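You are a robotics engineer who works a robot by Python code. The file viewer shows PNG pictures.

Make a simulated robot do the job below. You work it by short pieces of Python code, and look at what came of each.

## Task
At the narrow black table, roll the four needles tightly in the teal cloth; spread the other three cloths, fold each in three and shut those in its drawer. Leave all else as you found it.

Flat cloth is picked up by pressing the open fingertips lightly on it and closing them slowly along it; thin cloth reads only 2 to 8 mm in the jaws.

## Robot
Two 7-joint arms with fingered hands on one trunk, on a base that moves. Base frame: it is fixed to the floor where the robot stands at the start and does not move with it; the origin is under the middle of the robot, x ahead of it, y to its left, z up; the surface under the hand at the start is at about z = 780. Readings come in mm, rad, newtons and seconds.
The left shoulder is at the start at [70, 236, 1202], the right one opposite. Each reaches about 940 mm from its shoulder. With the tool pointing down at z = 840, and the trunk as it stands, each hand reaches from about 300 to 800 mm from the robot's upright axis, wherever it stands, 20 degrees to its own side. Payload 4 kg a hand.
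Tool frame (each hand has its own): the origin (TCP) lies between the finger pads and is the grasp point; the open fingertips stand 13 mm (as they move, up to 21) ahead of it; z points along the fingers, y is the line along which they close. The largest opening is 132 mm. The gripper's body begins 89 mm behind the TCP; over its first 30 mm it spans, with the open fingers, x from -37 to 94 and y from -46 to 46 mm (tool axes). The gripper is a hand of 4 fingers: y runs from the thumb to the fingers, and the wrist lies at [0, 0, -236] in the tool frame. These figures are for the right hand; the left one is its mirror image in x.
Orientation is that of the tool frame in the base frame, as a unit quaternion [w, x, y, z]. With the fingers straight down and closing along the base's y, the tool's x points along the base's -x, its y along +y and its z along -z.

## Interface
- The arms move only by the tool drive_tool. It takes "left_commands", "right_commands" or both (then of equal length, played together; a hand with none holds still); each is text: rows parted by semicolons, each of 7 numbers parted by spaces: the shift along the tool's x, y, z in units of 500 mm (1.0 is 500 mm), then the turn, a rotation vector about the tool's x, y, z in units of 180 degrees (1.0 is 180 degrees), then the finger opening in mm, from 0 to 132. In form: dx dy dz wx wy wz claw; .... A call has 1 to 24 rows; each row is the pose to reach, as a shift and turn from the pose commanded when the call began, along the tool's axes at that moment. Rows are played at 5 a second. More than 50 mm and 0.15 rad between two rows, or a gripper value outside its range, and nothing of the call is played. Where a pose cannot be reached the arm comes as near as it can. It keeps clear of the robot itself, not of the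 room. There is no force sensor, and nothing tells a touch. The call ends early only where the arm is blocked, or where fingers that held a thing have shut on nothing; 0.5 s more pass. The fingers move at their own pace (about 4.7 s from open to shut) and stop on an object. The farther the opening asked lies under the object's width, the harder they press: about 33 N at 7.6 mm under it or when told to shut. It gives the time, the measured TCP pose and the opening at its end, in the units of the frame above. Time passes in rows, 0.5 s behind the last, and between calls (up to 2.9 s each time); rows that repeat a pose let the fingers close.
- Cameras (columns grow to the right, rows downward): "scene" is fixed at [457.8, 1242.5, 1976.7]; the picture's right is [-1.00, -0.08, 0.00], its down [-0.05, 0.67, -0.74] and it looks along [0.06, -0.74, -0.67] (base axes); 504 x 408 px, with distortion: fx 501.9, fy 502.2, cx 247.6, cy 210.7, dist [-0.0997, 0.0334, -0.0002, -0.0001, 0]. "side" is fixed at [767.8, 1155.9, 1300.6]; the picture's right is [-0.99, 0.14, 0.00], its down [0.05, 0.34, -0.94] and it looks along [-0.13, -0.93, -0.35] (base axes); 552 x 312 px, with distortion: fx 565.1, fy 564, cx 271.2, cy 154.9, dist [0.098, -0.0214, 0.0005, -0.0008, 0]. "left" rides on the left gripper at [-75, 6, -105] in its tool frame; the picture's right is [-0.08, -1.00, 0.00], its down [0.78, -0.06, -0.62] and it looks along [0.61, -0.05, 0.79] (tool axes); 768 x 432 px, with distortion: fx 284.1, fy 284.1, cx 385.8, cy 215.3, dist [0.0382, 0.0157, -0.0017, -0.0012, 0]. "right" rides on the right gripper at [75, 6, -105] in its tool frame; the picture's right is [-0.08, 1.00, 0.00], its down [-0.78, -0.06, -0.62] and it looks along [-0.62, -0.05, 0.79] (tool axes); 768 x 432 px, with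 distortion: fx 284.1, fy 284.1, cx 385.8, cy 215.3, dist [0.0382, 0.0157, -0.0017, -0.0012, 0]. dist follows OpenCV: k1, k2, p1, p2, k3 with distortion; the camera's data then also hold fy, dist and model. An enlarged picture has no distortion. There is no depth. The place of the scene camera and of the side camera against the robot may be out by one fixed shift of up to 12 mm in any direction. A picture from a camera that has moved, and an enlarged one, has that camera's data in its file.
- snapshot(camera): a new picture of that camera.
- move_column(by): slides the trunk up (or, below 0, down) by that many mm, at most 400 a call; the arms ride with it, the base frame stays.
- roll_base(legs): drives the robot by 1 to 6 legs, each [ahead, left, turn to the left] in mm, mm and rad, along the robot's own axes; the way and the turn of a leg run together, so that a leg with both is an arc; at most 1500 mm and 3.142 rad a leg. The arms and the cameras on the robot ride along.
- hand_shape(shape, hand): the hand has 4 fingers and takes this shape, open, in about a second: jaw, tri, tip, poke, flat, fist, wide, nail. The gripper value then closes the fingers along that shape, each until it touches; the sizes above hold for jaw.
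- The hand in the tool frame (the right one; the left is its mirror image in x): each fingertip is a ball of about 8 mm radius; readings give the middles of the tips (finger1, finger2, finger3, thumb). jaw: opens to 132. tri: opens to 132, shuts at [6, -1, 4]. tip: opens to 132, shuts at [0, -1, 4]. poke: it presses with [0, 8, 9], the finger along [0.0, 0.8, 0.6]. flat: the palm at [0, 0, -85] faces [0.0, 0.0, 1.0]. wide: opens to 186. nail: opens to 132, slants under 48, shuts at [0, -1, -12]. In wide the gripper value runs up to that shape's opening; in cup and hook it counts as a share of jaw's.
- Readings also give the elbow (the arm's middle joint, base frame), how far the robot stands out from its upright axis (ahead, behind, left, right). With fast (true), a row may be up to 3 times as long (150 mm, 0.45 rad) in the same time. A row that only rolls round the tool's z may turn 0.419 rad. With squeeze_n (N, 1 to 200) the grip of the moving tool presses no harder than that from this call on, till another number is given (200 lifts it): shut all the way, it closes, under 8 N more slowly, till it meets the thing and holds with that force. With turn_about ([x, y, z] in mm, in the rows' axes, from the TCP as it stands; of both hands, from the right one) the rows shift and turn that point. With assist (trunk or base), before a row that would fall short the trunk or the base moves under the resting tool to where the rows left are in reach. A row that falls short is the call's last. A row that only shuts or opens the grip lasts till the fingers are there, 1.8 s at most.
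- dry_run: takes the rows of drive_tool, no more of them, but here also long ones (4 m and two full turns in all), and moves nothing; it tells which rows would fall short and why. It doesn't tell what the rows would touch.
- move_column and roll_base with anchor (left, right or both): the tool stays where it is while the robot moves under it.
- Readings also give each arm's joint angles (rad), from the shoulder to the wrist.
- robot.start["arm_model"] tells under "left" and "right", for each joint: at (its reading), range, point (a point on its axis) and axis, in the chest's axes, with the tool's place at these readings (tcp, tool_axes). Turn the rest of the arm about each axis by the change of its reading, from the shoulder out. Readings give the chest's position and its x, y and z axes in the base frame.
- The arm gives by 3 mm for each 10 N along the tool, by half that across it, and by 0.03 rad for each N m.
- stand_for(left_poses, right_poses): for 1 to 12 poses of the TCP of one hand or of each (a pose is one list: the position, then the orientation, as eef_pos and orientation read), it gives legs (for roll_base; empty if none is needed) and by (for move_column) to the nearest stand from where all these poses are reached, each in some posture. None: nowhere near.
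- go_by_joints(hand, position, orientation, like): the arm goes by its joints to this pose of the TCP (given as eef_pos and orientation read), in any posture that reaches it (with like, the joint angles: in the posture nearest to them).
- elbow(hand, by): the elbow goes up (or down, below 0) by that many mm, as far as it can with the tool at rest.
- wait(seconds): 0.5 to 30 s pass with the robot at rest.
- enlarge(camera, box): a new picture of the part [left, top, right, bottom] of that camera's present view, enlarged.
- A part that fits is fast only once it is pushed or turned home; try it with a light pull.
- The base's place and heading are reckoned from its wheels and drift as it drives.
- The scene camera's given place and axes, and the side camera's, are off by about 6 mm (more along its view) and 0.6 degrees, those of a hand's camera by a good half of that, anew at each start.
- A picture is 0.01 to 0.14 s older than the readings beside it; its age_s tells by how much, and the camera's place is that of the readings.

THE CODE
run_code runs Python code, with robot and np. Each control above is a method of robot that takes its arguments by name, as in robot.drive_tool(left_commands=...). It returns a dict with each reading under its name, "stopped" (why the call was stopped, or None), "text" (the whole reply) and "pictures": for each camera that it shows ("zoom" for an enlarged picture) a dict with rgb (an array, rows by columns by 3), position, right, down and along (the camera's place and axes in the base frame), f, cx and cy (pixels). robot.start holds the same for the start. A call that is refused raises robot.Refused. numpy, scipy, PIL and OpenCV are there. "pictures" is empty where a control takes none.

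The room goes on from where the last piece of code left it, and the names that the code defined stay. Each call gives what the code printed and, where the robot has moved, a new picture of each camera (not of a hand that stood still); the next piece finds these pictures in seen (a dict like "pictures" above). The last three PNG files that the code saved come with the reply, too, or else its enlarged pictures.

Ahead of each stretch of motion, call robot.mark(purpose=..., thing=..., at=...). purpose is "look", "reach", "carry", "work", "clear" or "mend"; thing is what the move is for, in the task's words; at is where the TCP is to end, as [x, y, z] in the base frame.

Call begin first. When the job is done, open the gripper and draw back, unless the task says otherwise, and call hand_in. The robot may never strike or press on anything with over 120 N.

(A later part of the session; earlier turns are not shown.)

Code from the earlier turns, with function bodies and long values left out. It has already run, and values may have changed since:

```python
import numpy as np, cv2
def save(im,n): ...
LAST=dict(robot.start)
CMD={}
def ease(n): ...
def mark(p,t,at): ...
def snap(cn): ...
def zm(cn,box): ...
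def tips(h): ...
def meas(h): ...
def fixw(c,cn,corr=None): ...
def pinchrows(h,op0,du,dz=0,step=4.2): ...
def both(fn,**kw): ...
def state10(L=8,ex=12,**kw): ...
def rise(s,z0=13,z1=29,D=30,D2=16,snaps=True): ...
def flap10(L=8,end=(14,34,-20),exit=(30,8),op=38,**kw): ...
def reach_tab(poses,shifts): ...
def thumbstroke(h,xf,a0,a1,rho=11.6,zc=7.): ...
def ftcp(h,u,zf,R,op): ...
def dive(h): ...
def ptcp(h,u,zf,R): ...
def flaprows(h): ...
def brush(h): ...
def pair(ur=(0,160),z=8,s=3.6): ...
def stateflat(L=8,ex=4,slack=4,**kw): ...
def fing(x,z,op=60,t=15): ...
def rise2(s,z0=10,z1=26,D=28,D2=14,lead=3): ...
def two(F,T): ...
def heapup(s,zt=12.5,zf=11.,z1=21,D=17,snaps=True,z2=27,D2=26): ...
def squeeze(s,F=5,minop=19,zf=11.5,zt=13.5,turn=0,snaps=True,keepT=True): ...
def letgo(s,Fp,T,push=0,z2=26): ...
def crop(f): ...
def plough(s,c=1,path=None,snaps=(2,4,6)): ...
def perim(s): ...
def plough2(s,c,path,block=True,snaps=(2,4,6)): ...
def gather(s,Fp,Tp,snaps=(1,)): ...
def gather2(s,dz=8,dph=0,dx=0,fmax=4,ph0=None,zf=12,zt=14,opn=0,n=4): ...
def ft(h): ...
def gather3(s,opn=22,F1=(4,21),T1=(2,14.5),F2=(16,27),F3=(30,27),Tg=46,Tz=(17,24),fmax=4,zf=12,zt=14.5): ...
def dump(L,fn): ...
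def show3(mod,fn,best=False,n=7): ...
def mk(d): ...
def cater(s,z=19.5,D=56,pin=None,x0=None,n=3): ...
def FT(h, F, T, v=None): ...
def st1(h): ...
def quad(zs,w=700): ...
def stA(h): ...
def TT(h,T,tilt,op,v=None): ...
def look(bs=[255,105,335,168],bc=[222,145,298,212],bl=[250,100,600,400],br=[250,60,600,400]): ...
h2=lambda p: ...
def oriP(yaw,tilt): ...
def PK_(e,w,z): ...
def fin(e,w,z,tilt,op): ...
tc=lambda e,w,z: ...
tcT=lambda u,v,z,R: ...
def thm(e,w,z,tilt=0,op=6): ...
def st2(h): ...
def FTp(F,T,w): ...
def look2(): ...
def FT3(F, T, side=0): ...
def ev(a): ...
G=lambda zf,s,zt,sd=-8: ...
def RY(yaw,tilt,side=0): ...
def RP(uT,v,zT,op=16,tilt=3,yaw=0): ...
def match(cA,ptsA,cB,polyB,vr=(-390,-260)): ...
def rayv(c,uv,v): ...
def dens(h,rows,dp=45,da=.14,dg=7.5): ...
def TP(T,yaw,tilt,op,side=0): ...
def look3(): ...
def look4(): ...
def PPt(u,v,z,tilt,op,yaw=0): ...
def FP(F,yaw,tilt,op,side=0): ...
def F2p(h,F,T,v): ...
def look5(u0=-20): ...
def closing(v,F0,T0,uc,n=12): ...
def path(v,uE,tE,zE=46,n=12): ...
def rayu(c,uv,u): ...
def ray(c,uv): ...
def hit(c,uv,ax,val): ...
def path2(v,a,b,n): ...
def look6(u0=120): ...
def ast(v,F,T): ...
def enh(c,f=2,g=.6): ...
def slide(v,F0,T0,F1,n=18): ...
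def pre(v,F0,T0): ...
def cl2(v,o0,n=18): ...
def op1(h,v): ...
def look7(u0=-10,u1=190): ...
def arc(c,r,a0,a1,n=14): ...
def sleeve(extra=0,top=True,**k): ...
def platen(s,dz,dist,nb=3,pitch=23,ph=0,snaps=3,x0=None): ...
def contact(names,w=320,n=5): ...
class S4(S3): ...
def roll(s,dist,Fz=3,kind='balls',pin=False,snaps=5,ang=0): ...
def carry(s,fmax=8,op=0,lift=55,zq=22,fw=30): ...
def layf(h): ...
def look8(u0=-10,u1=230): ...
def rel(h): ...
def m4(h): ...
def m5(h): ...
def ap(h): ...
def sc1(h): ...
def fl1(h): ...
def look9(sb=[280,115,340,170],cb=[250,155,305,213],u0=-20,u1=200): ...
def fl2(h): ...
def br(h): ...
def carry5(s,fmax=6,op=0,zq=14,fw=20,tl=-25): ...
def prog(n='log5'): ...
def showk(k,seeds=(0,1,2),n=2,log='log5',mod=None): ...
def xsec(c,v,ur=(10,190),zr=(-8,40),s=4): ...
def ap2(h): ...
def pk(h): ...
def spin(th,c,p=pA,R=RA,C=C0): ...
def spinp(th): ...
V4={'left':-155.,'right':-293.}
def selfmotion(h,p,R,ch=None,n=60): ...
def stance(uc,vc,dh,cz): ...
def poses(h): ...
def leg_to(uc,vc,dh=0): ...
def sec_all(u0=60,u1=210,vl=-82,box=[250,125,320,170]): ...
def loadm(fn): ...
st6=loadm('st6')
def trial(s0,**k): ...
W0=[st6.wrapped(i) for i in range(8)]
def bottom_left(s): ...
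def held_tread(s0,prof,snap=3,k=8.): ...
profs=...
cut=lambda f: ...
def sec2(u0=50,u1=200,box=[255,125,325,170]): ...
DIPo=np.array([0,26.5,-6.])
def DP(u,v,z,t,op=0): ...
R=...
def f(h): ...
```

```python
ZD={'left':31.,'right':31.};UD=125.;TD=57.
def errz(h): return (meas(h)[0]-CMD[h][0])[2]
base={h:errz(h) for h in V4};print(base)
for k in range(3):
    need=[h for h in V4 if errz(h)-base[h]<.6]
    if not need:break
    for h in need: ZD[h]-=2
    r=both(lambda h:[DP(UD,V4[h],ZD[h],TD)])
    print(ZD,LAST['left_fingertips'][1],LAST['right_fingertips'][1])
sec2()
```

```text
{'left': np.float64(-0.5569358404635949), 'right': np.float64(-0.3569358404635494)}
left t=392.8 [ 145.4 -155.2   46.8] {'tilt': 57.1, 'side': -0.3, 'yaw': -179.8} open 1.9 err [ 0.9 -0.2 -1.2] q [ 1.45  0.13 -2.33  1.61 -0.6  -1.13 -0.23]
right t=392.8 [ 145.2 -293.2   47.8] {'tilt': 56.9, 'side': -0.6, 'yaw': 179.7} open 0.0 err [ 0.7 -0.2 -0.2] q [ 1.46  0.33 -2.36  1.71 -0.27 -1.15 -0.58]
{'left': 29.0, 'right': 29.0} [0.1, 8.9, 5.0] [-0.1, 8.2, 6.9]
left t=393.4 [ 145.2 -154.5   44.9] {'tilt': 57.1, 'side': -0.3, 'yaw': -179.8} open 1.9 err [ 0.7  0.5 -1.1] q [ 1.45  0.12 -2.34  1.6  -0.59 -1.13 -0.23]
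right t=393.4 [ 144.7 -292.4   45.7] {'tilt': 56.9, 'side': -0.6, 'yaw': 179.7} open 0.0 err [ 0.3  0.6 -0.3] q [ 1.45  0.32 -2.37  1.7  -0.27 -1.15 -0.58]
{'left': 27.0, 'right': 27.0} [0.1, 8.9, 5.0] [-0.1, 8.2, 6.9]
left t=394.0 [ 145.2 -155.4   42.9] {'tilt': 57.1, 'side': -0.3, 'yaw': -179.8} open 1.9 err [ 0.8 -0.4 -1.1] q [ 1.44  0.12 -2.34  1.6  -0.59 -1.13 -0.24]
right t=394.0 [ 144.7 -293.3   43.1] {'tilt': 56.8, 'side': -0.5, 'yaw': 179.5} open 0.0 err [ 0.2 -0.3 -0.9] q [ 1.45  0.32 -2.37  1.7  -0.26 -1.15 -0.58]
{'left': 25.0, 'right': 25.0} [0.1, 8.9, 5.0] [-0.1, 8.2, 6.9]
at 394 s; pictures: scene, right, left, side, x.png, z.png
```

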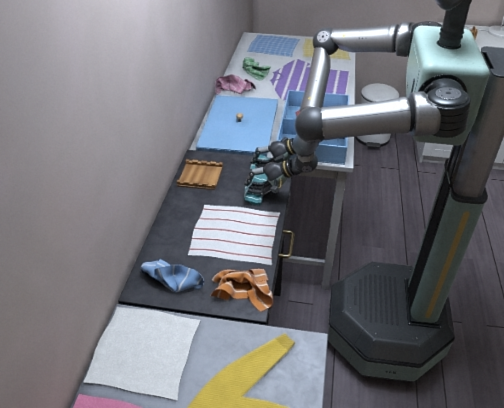

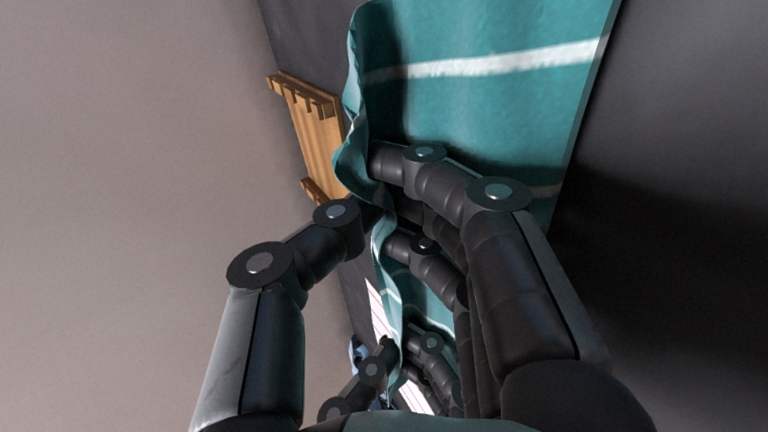

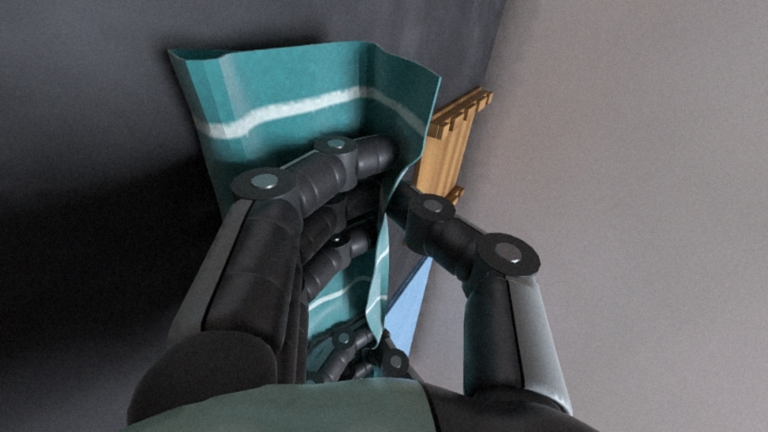

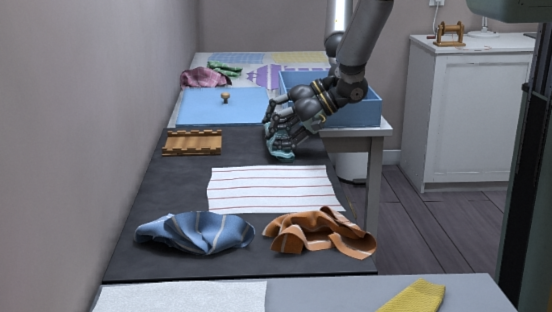

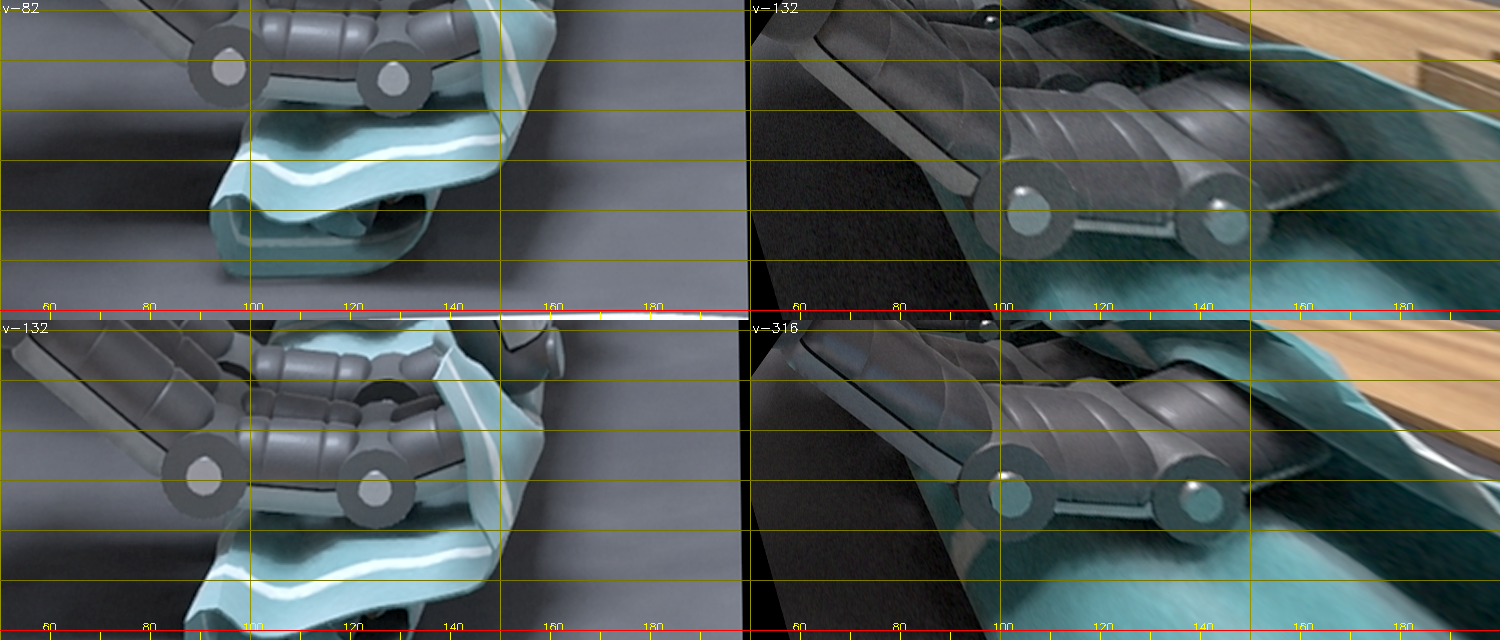

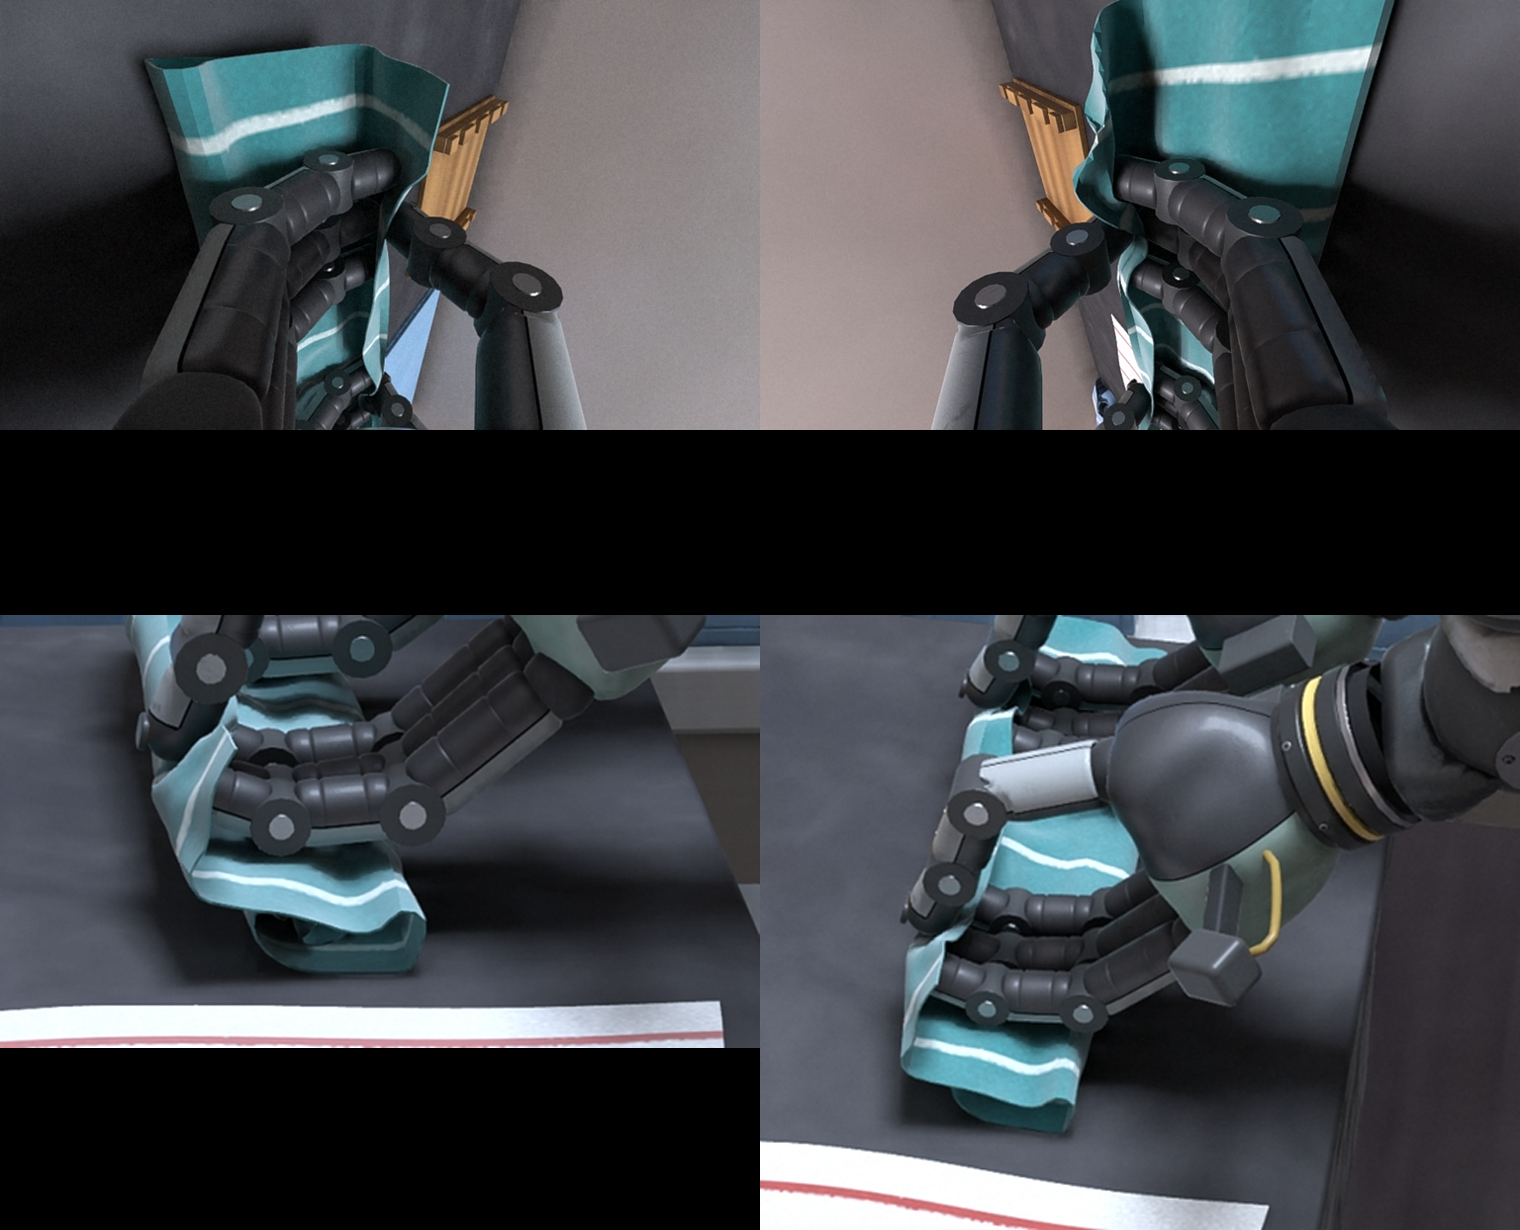

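```python
base={'left':-1.0,'right':-.55}
for k in range(3):
    need=[h for h in V4 if errz(h)-base[h]<.8]
    if not need:break
    for h in need: ZD[h]-=1.5
    r=both(lambda h:[DP(UD,V4[h],ZD[h],TD)])
    print(ZD,LAST['left_fingertips'],LAST['right_fingertips'])
sec2()
```

```text
left t=394.7 [ 144.7 -155.1   41.7] {'tilt': 57.1, 'side': -0.3, 'yaw': -179.8} open 1.9 err [ 0.2 -0.1 -0.8] q [ 1.44  0.12 -2.34  1.6  -0.58 -1.13 -0.24]
right t=394.7 [ 144.6 -293.2   42.5] {'tilt': 56.8, 'side': -0.5, 'yaw': 179.5} open 0.0 err [ 0.1 -0.2  0. ] q [ 1.45  0.32 -2.37  1.7  -0.26 -1.15 -0.58]
{'left': 23.5, 'right': 23.5} [[-23.9, 2.6, 3.6], [0.1, 8.9, 5.0], [23.6, 4.1, 2.8], [0.1, -6.4, 2.1]] [[22.9, -1.5, 2.2], [-0.1, 8.2, 6.9], [-23.0, 0.2, 2.8], [0.6, -9.1, 2.9]]
left t=395.2 [ 144.8 -154.8   40.5] {'tilt': 57.1, 'side': -0.3, 'yaw': -179.8} open 1.9 err [ 0.3  0.2 -0.5] q [ 1.44  0.12 -2.35  1.59 -0.58 -1.13 -0.24]
right t=395.2 [ 144.4 -292.9   40.4] {'tilt': 56.8, 'side': -0.5, 'yaw': 179.5} open 0.0 err [-0.1  0.1 -0.6] q [ 1.45  0.31 -2.38  1.69 -0.25 -1.15 -0.58]
{'left': 22.0, 'right': 22.0} [[-23.9, 2.6, 3.6], [0.1, 8.9, 5.0], [23.6, 4.1, 2.8], [0.1, -6.4, 2.1]] [[22.9, -1.5, 2.2], [-0.1, 8.2, 6.9], [-23.0, 0.2, 2.8], [0.6, -9.1, 2.9]]
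left t=395.9 [ 144.8 -154.7   38.5] {'tilt': 57.1, 'side': -0.3, 'yaw': -179.8} open 1.9 err [ 0.3  0.3 -1. ] q [ 1.44  0.11 -2.35  1.59 -0.57 -1.13 -0.24]
right t=395.9 [ 145.1 -293.    38.7] {'tilt': 56.8, 'side': -0.5, 'yaw': 179.5} open 0.0 err [ 0.6 -0.  -0.8] q [ 1.44  0.31 -2.38  1.69 -0.25 -1.14 -0.58]
{'left': 20.5, 'right': 20.5} [[-23.9, 2.6, 3.6], [0.1, 8.9, 5.0], [23.6, 4.1, 2.8], [0.1, -6.4, 2.1]] [[22.9, -1.5, 2.2], [-0.1, 8.2, 6.9], [-23.0, 0.2, 2.8], [0.6, -9.1, 2.9]]
at 396 s; pictures: scene, right, left, side, x.png, z.png
```

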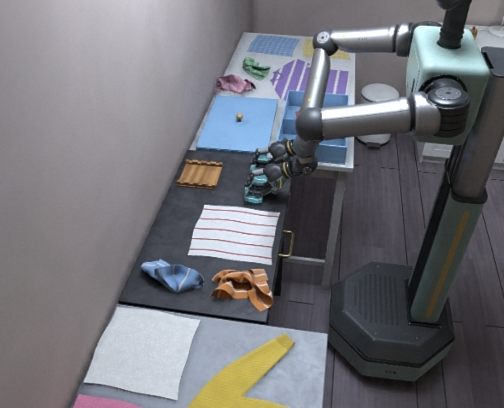

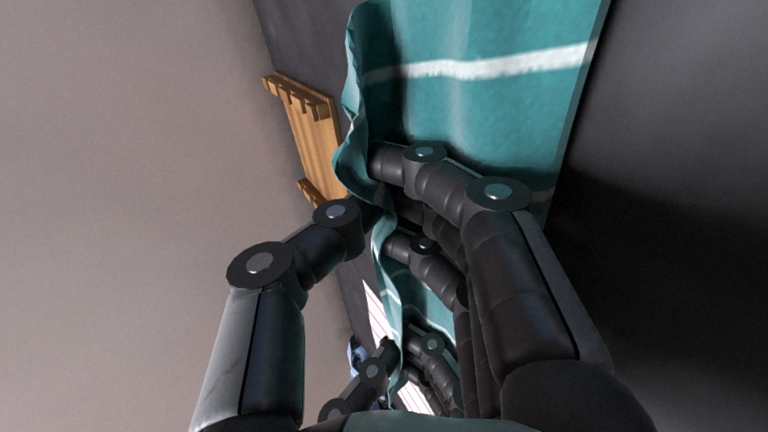

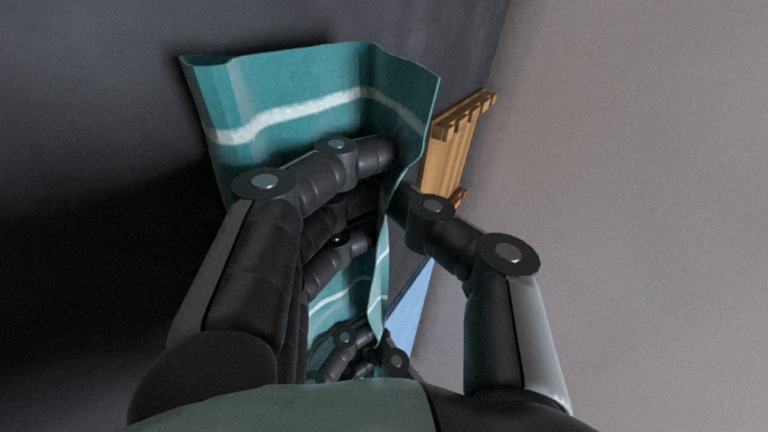

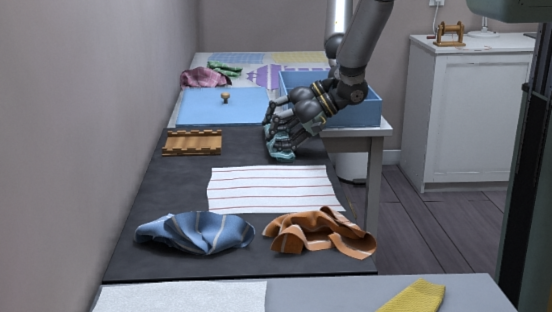

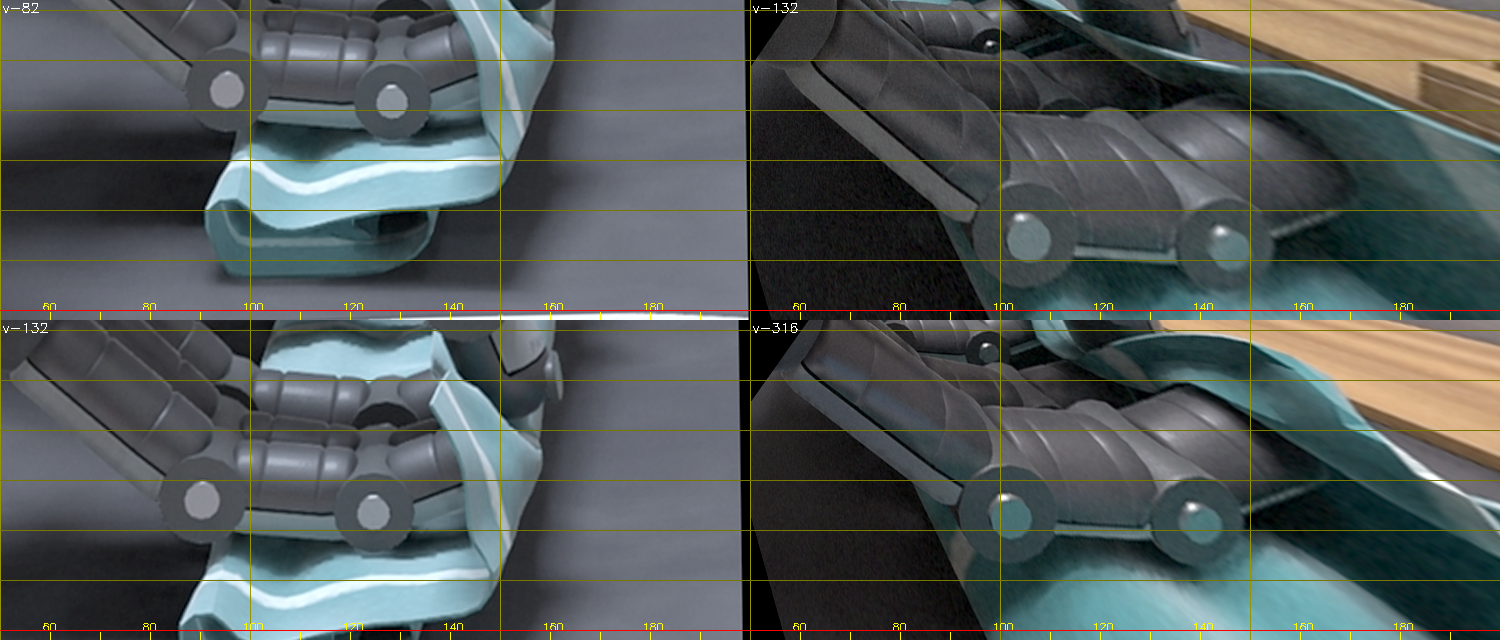

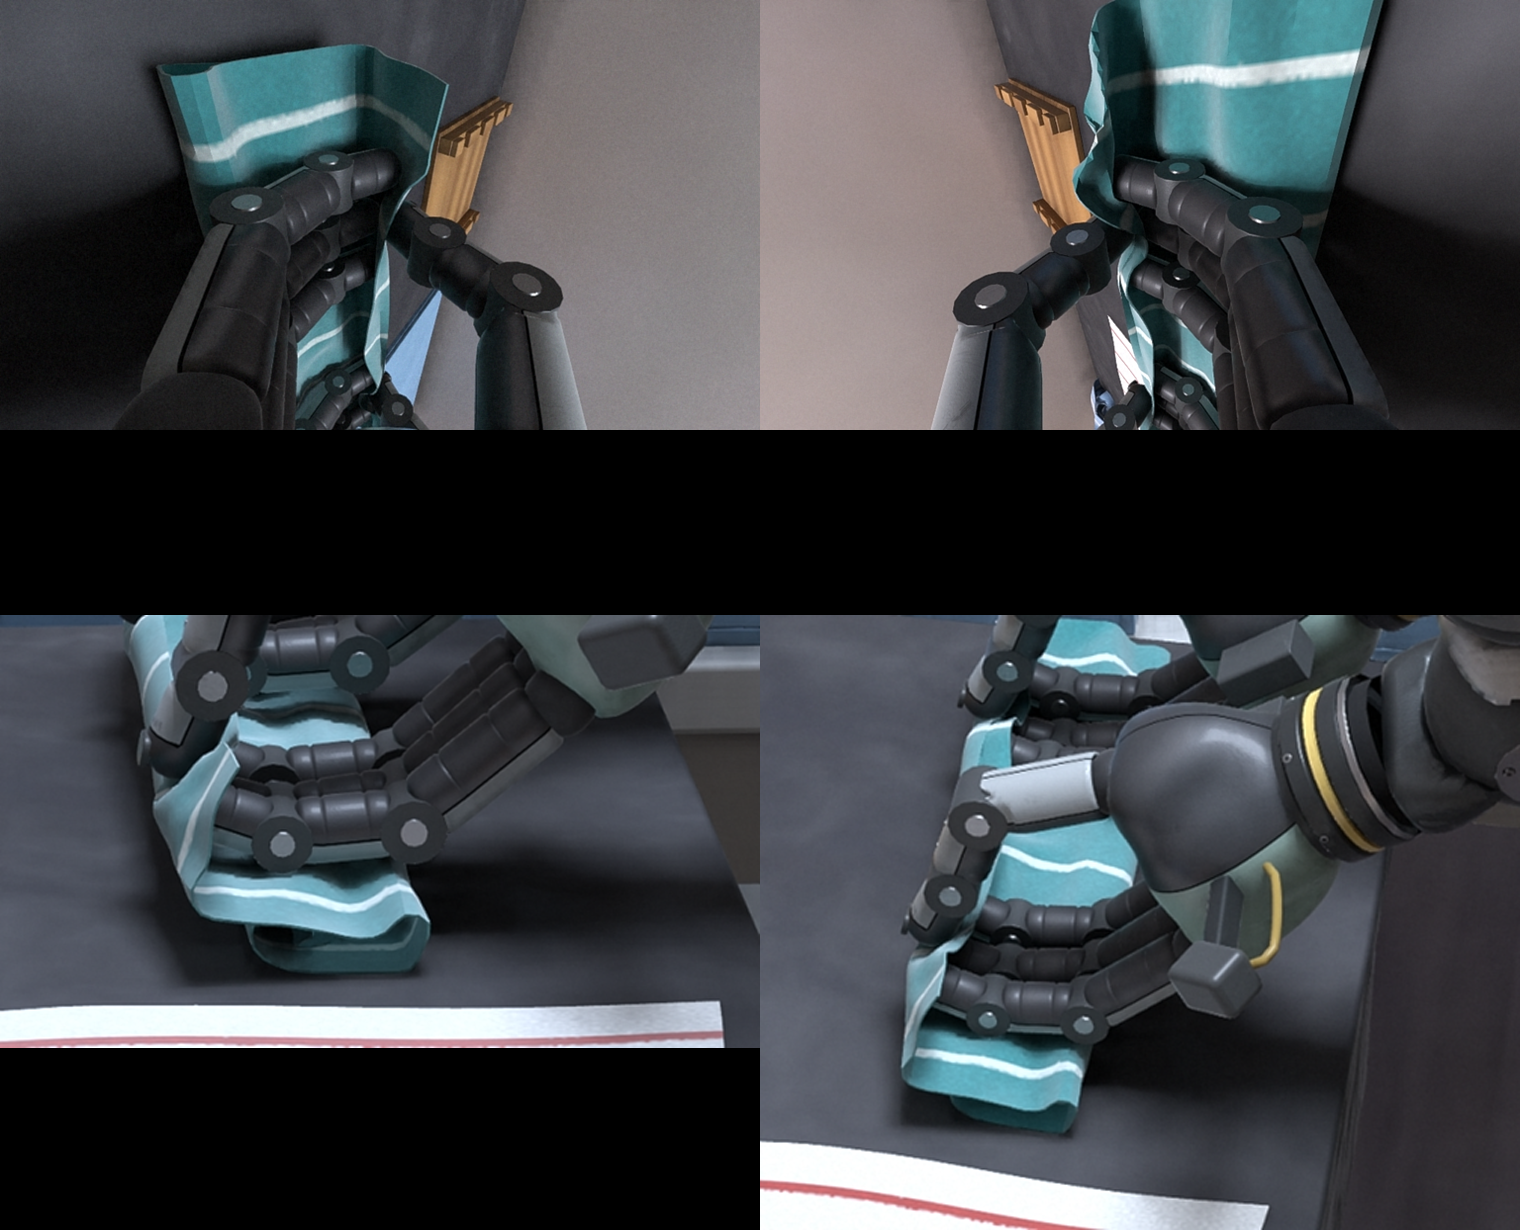

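```python
base={'left':-.85,'right':-.5}
ft0={h:np.array(LAST[h+'_fingertips']) for h in V4}
def felt(h): return errz(h)-base[h]>.9 or np.abs(np.array(LAST[h+'_fingertips'])-ft0[h]).max()>.3
for k in range(3):
    need=[h for h in V4 if not felt(h)]
    if not need:break
    for h in need: ZD[h]-=1.3
    r=both(lambda h:[DP(UD,V4[h],ZD[h],TD)])
    print(ZD,LAST['left_fingertips'],LAST['right_fingertips'])
sec2()
```

```text
left t=396.7 [ 145.5 -155.    37. ] {'tilt': 57.0, 'side': -0.1, 'yaw': -179.8} open 1.9 err [ 1.   0.  -1.2] q [ 1.44  0.11 -2.36  1.58 -0.57 -1.13 -0.24]
right t=396.7 [ 145.1 -293.1   37.6] {'tilt': 56.8, 'side': -0.5, 'yaw': 179.5} open 0.0 err [ 0.6 -0.1 -0.6] q [ 1.44  0.31 -2.38  1.68 -0.24 -1.14 -0.58]
{'left': 19.2, 'right': 19.2} [[-23.9, 2.6, 3.6], [0.1, 8.9, 5.0], [23.6, 4.1, 2.8], [0.1, -6.4, 2.1]] [[22.9, -1.5, 2.2], [-0.1, 8.2, 6.9], [-23.0, 0.2, 2.8], [0.6, -9.1, 2.9]]
left t=397.3 [ 145.4 -154.5   36.1] {'tilt': 57.1, 'side': -0.2, 'yaw': -179.6} open 1.9 err [ 0.9  0.5 -0.8] q [ 1.44  0.11 -2.36  1.58 -0.56 -1.13 -0.24]
right t=397.3 [ 144.9 -292.8   36.3] {'tilt': 56.8, 'side': -0.5, 'yaw': 179.5} open 0.0 err [ 0.4  0.2 -0.6] q [ 1.44  0.3  -2.39  1.68 -0.24 -1.14 -0.58]
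{'left': 17.9, 'right': 17.9} [[-23.9, 2.6, 3.6], [0.1, 8.9, 5.0], [23.6, 4.1, 2.8], [0.1, -6.4, 2.1]] [[22.9, -1.5, 2.2], [-0.1, 8.2, 6.9], [-23.0, 0.2, 2.8], [0.6, -9.1, 2.9]]
left t=397.9 [ 145.  -154.5   34.6] {'tilt': 57.1, 'side': -0.3, 'yaw': -179.8} open 1.9 err [ 0.5  0.5 -1. ] q [ 1.44  0.11 -2.36  1.58 -0.56 -1.13 -0.24]
right t=397.9 [ 144.8 -292.8   35.3] {'tilt': 56.8, 'side': -0.5, 'yaw': 179.5} open 0.0 err [ 0.3  0.2 -0.3] q [ 1.44  0.3  -2.39  1.68 -0.24 -1.14 -0.58]
{'left': 16.599999999999998, 'right': 16.599999999999998} [[-23.9, 2.6, 3.6], [0.1, 8.9, 5.0], [23.6, 4.1, 2.8], [0.1, -6.4, 2.1]] [[22.9, -1.5, 2.2], [-0.1, 8.2, 6.9], [-23.0, 0.2, 2.8], [0.6, -9.1, 2.9]]
at 398 s; pictures: scene, right, left, side, x.png, z.png
```

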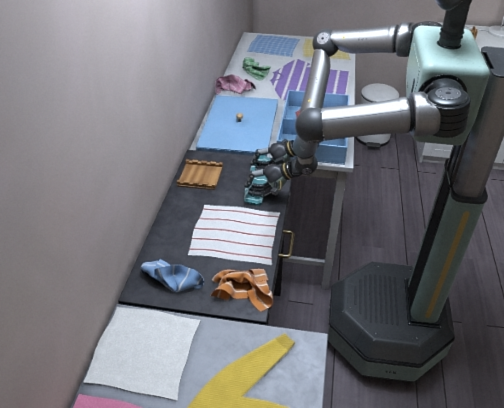

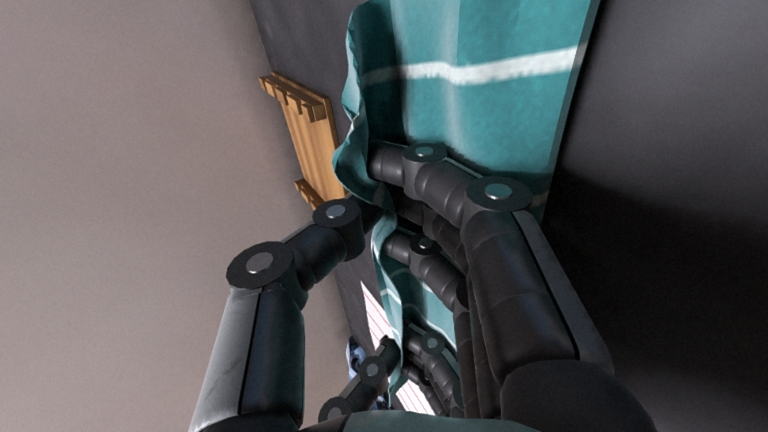

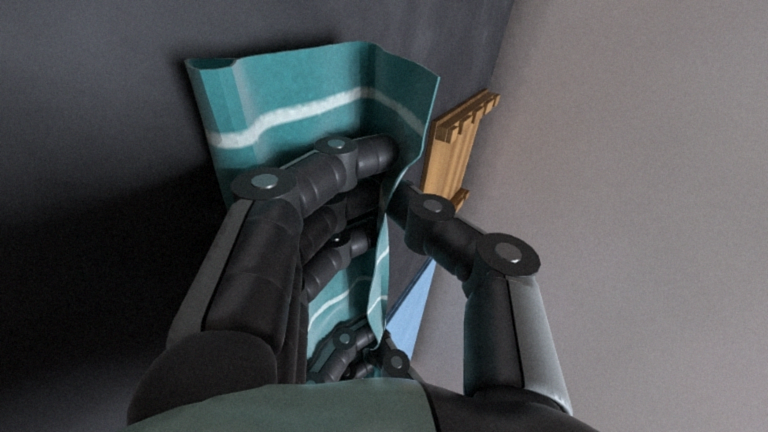

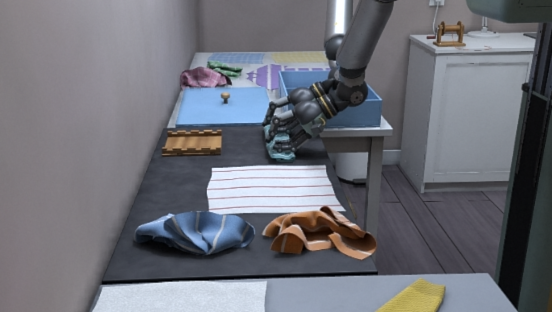

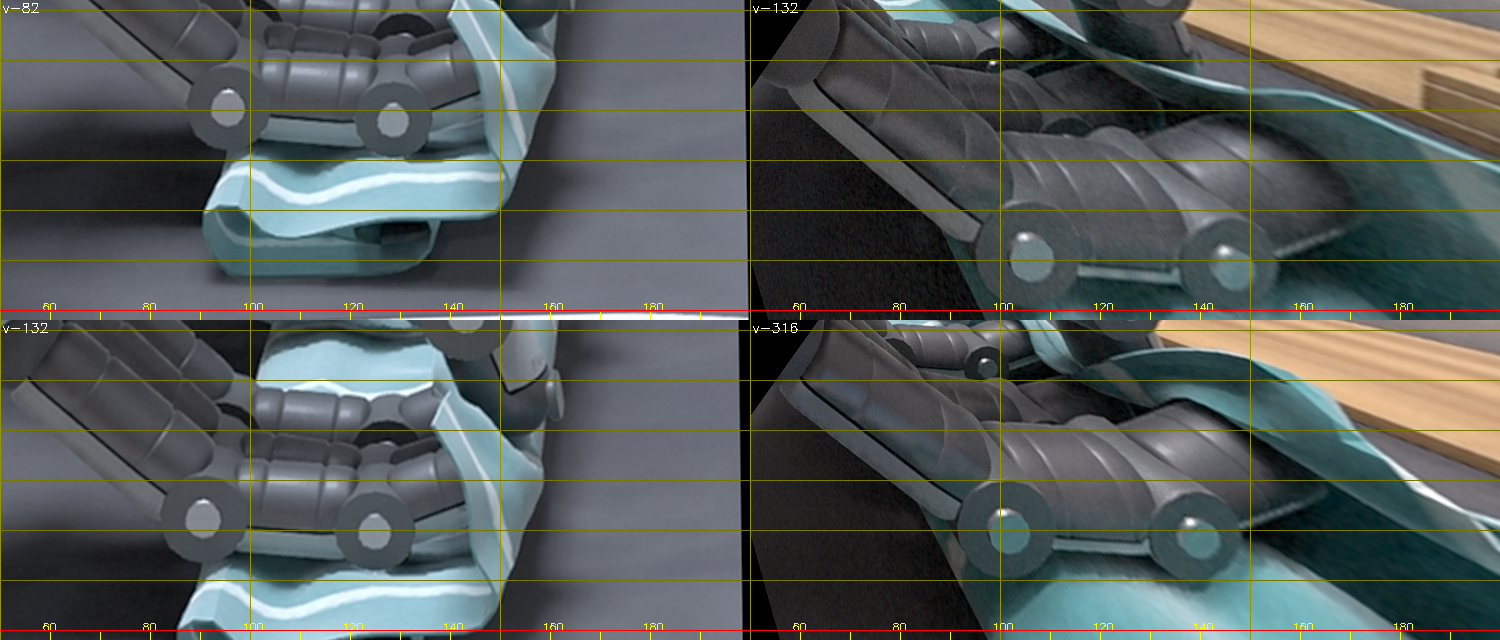

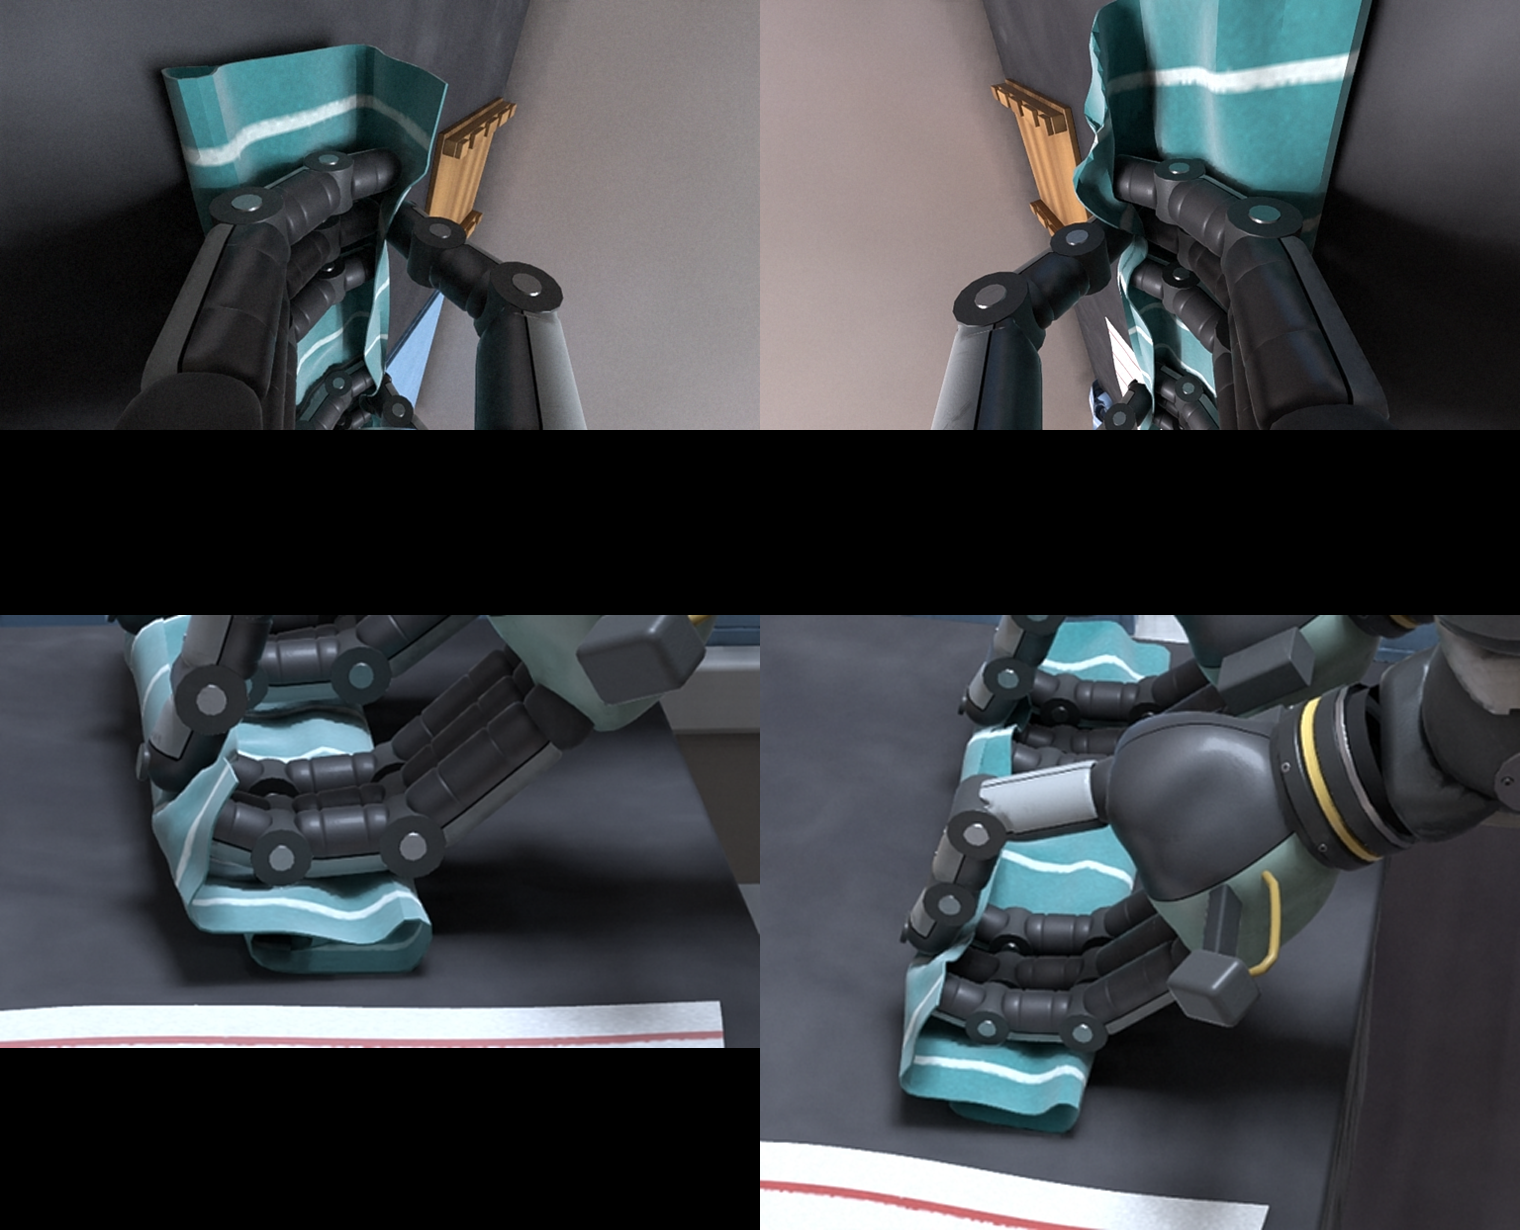

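```python
print(tips('left').round(1),tips('right').round(1))
a=zm('side',[268,135,302,165]);b=zm('scene',[244,165,274,205])
def gam(x,g=.55): return (255*(x/255.)**g).astype(np.uint8)
A=cv2.resize(gam(a['rgb']),None,fx=900/a['rgb'].shape[1],fy=900/a['rgb'].shape[1],interpolation=cv2.INTER_CUBIC);B=cv2.resize(gam(b['rgb']),None,fx=A.shape[0]/b['rgb'].shape[0],fy=A.shape[0]/b['rgb'].shape[0],interpolation=cv2.INTER_CUBIC)
save(np.hstack([A,B[:A.shape[0]]]),'z.png')
c=zm('left',[150,30,460,400]);d=zm('right',[320,0,640,400])
save(np.hstack([cv2.resize(gam(x['rgb']),(750,900),interpolation=cv2.INTER_CUBIC) for x in(c,d)]),'pair.png')
```

```text
[[ 146.6 -130.6   30.4]
 [ 144.3 -154.7   24.4]
 [ 145.1 -178.2   29.7]
 [ 150.2 -154.6   38.8]] [[ 147.3 -315.8   35.3]
 [ 146.  -292.7   24.7]
 [ 147.1 -269.8   33.6]
 [ 152.2 -293.5   41.3]]
at 398 s; pictures: z.png, pair.png
```

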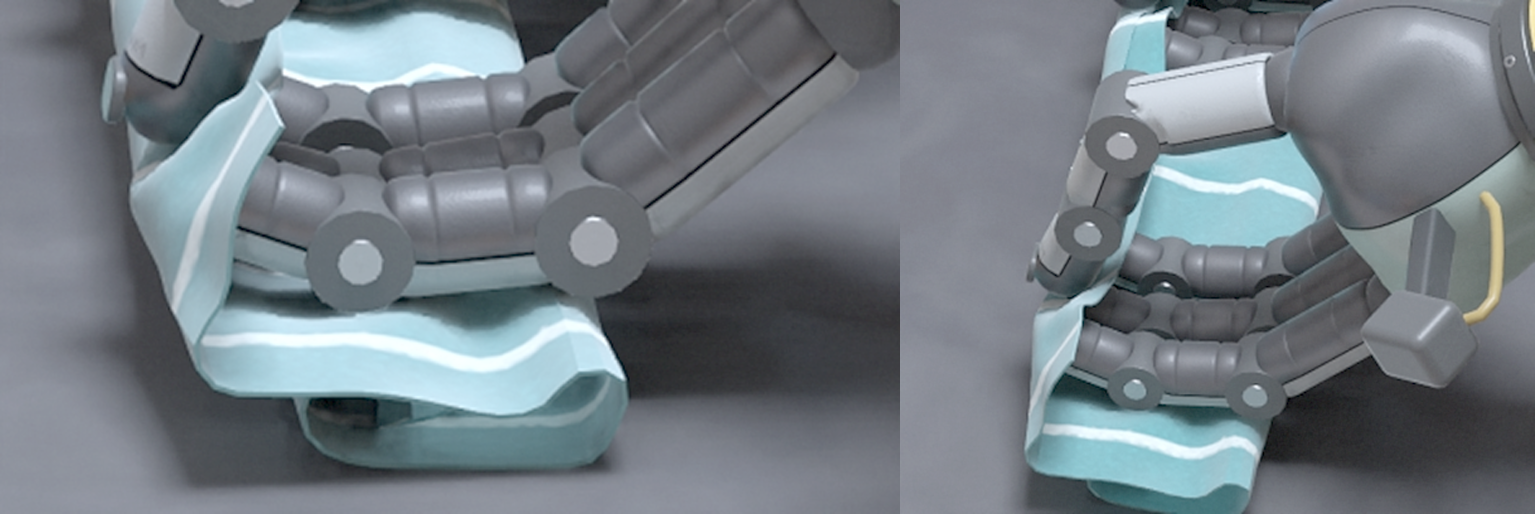

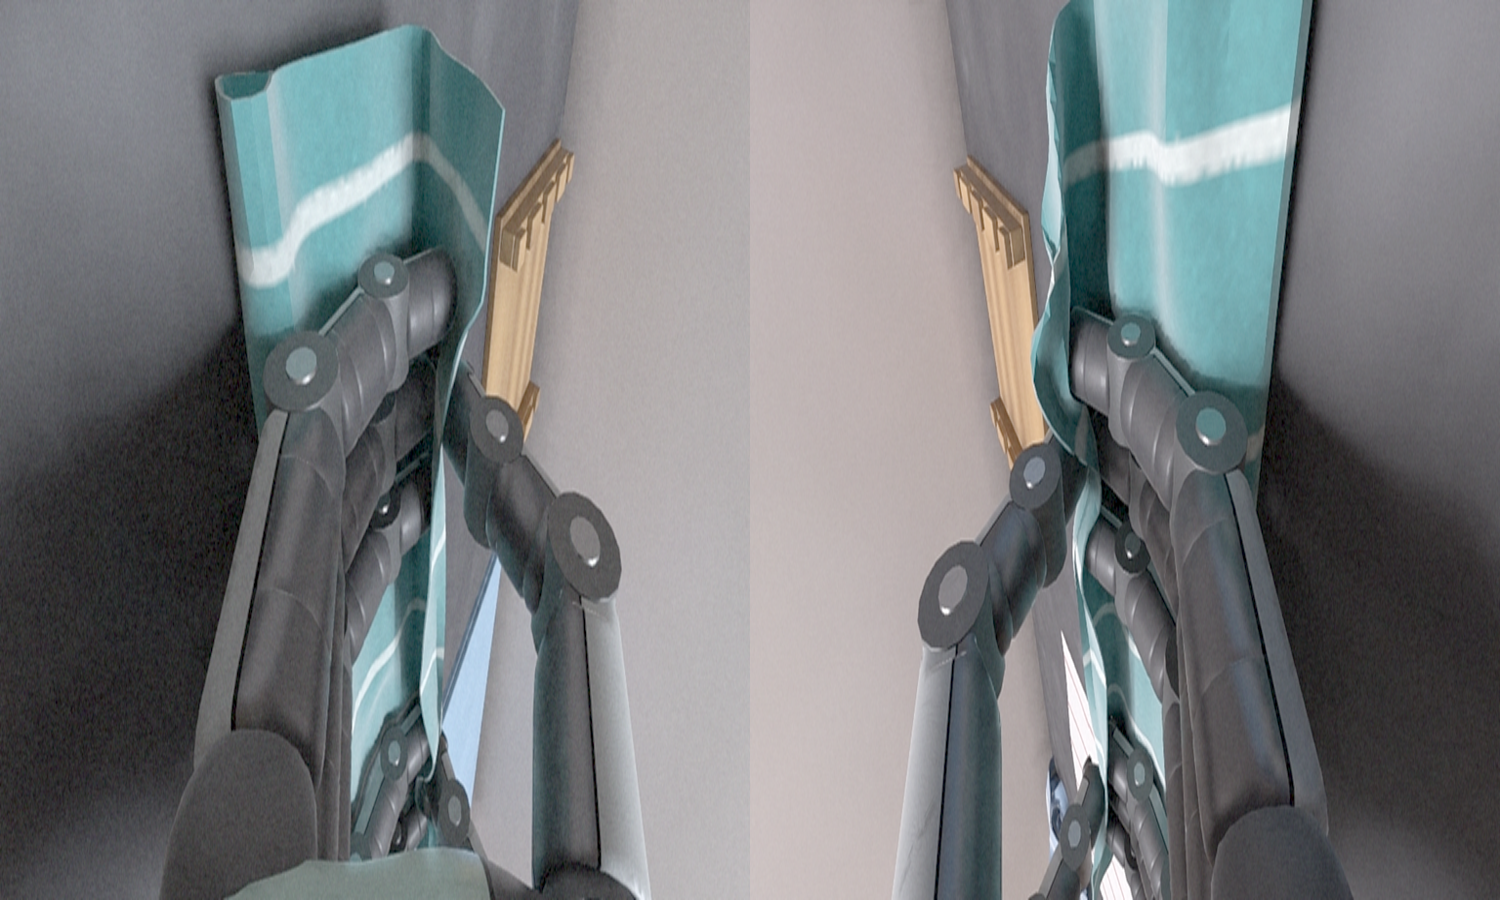

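```python
ZD={'left':16.6,'right':16.2}
def f(h): return [DP(UD-16*s,V4[h],ZD[h],TD) for s in ease(6)]
mark('work','teal cloth',DP(60,-155,17,48)[0])
r=both(f);UD-=16
print(LAST['left_fingertips'],LAST['right_fingertips'])
sec2(40,190)
```

```text
left t=399.4 [ 129.1 -154.6   34.8] {'tilt': 57.1, 'side': -0.3, 'yaw': -179.8} open 1.9 err [ 0.6  0.4 -0.8] q [ 1.42  0.12 -2.34  1.62 -0.59 -1.18 -0.23]
right t=399.4 [ 129.1 -292.9   35. ] {'tilt': 56.8, 'side': -0.5, 'yaw': 179.5} open 0.0 err [ 0.6  0.1 -0.2] q [ 1.44  0.31 -2.4   1.72 -0.24 -1.18 -0.57]
[[-23.9, 2.6, 3.6], [0.1, 8.9, 5.0], [23.6, 4.1, 2.8], [0.1, -6.4, 2.1]] [[22.9, -1.5, 2.2], [-0.1, 8.2, 6.9], [-23.0, 0.2, 2.8], [0.3, -8.5, 4.5]]
at 399 s; pictures: scene, right, left, side, x.png, z.png
```

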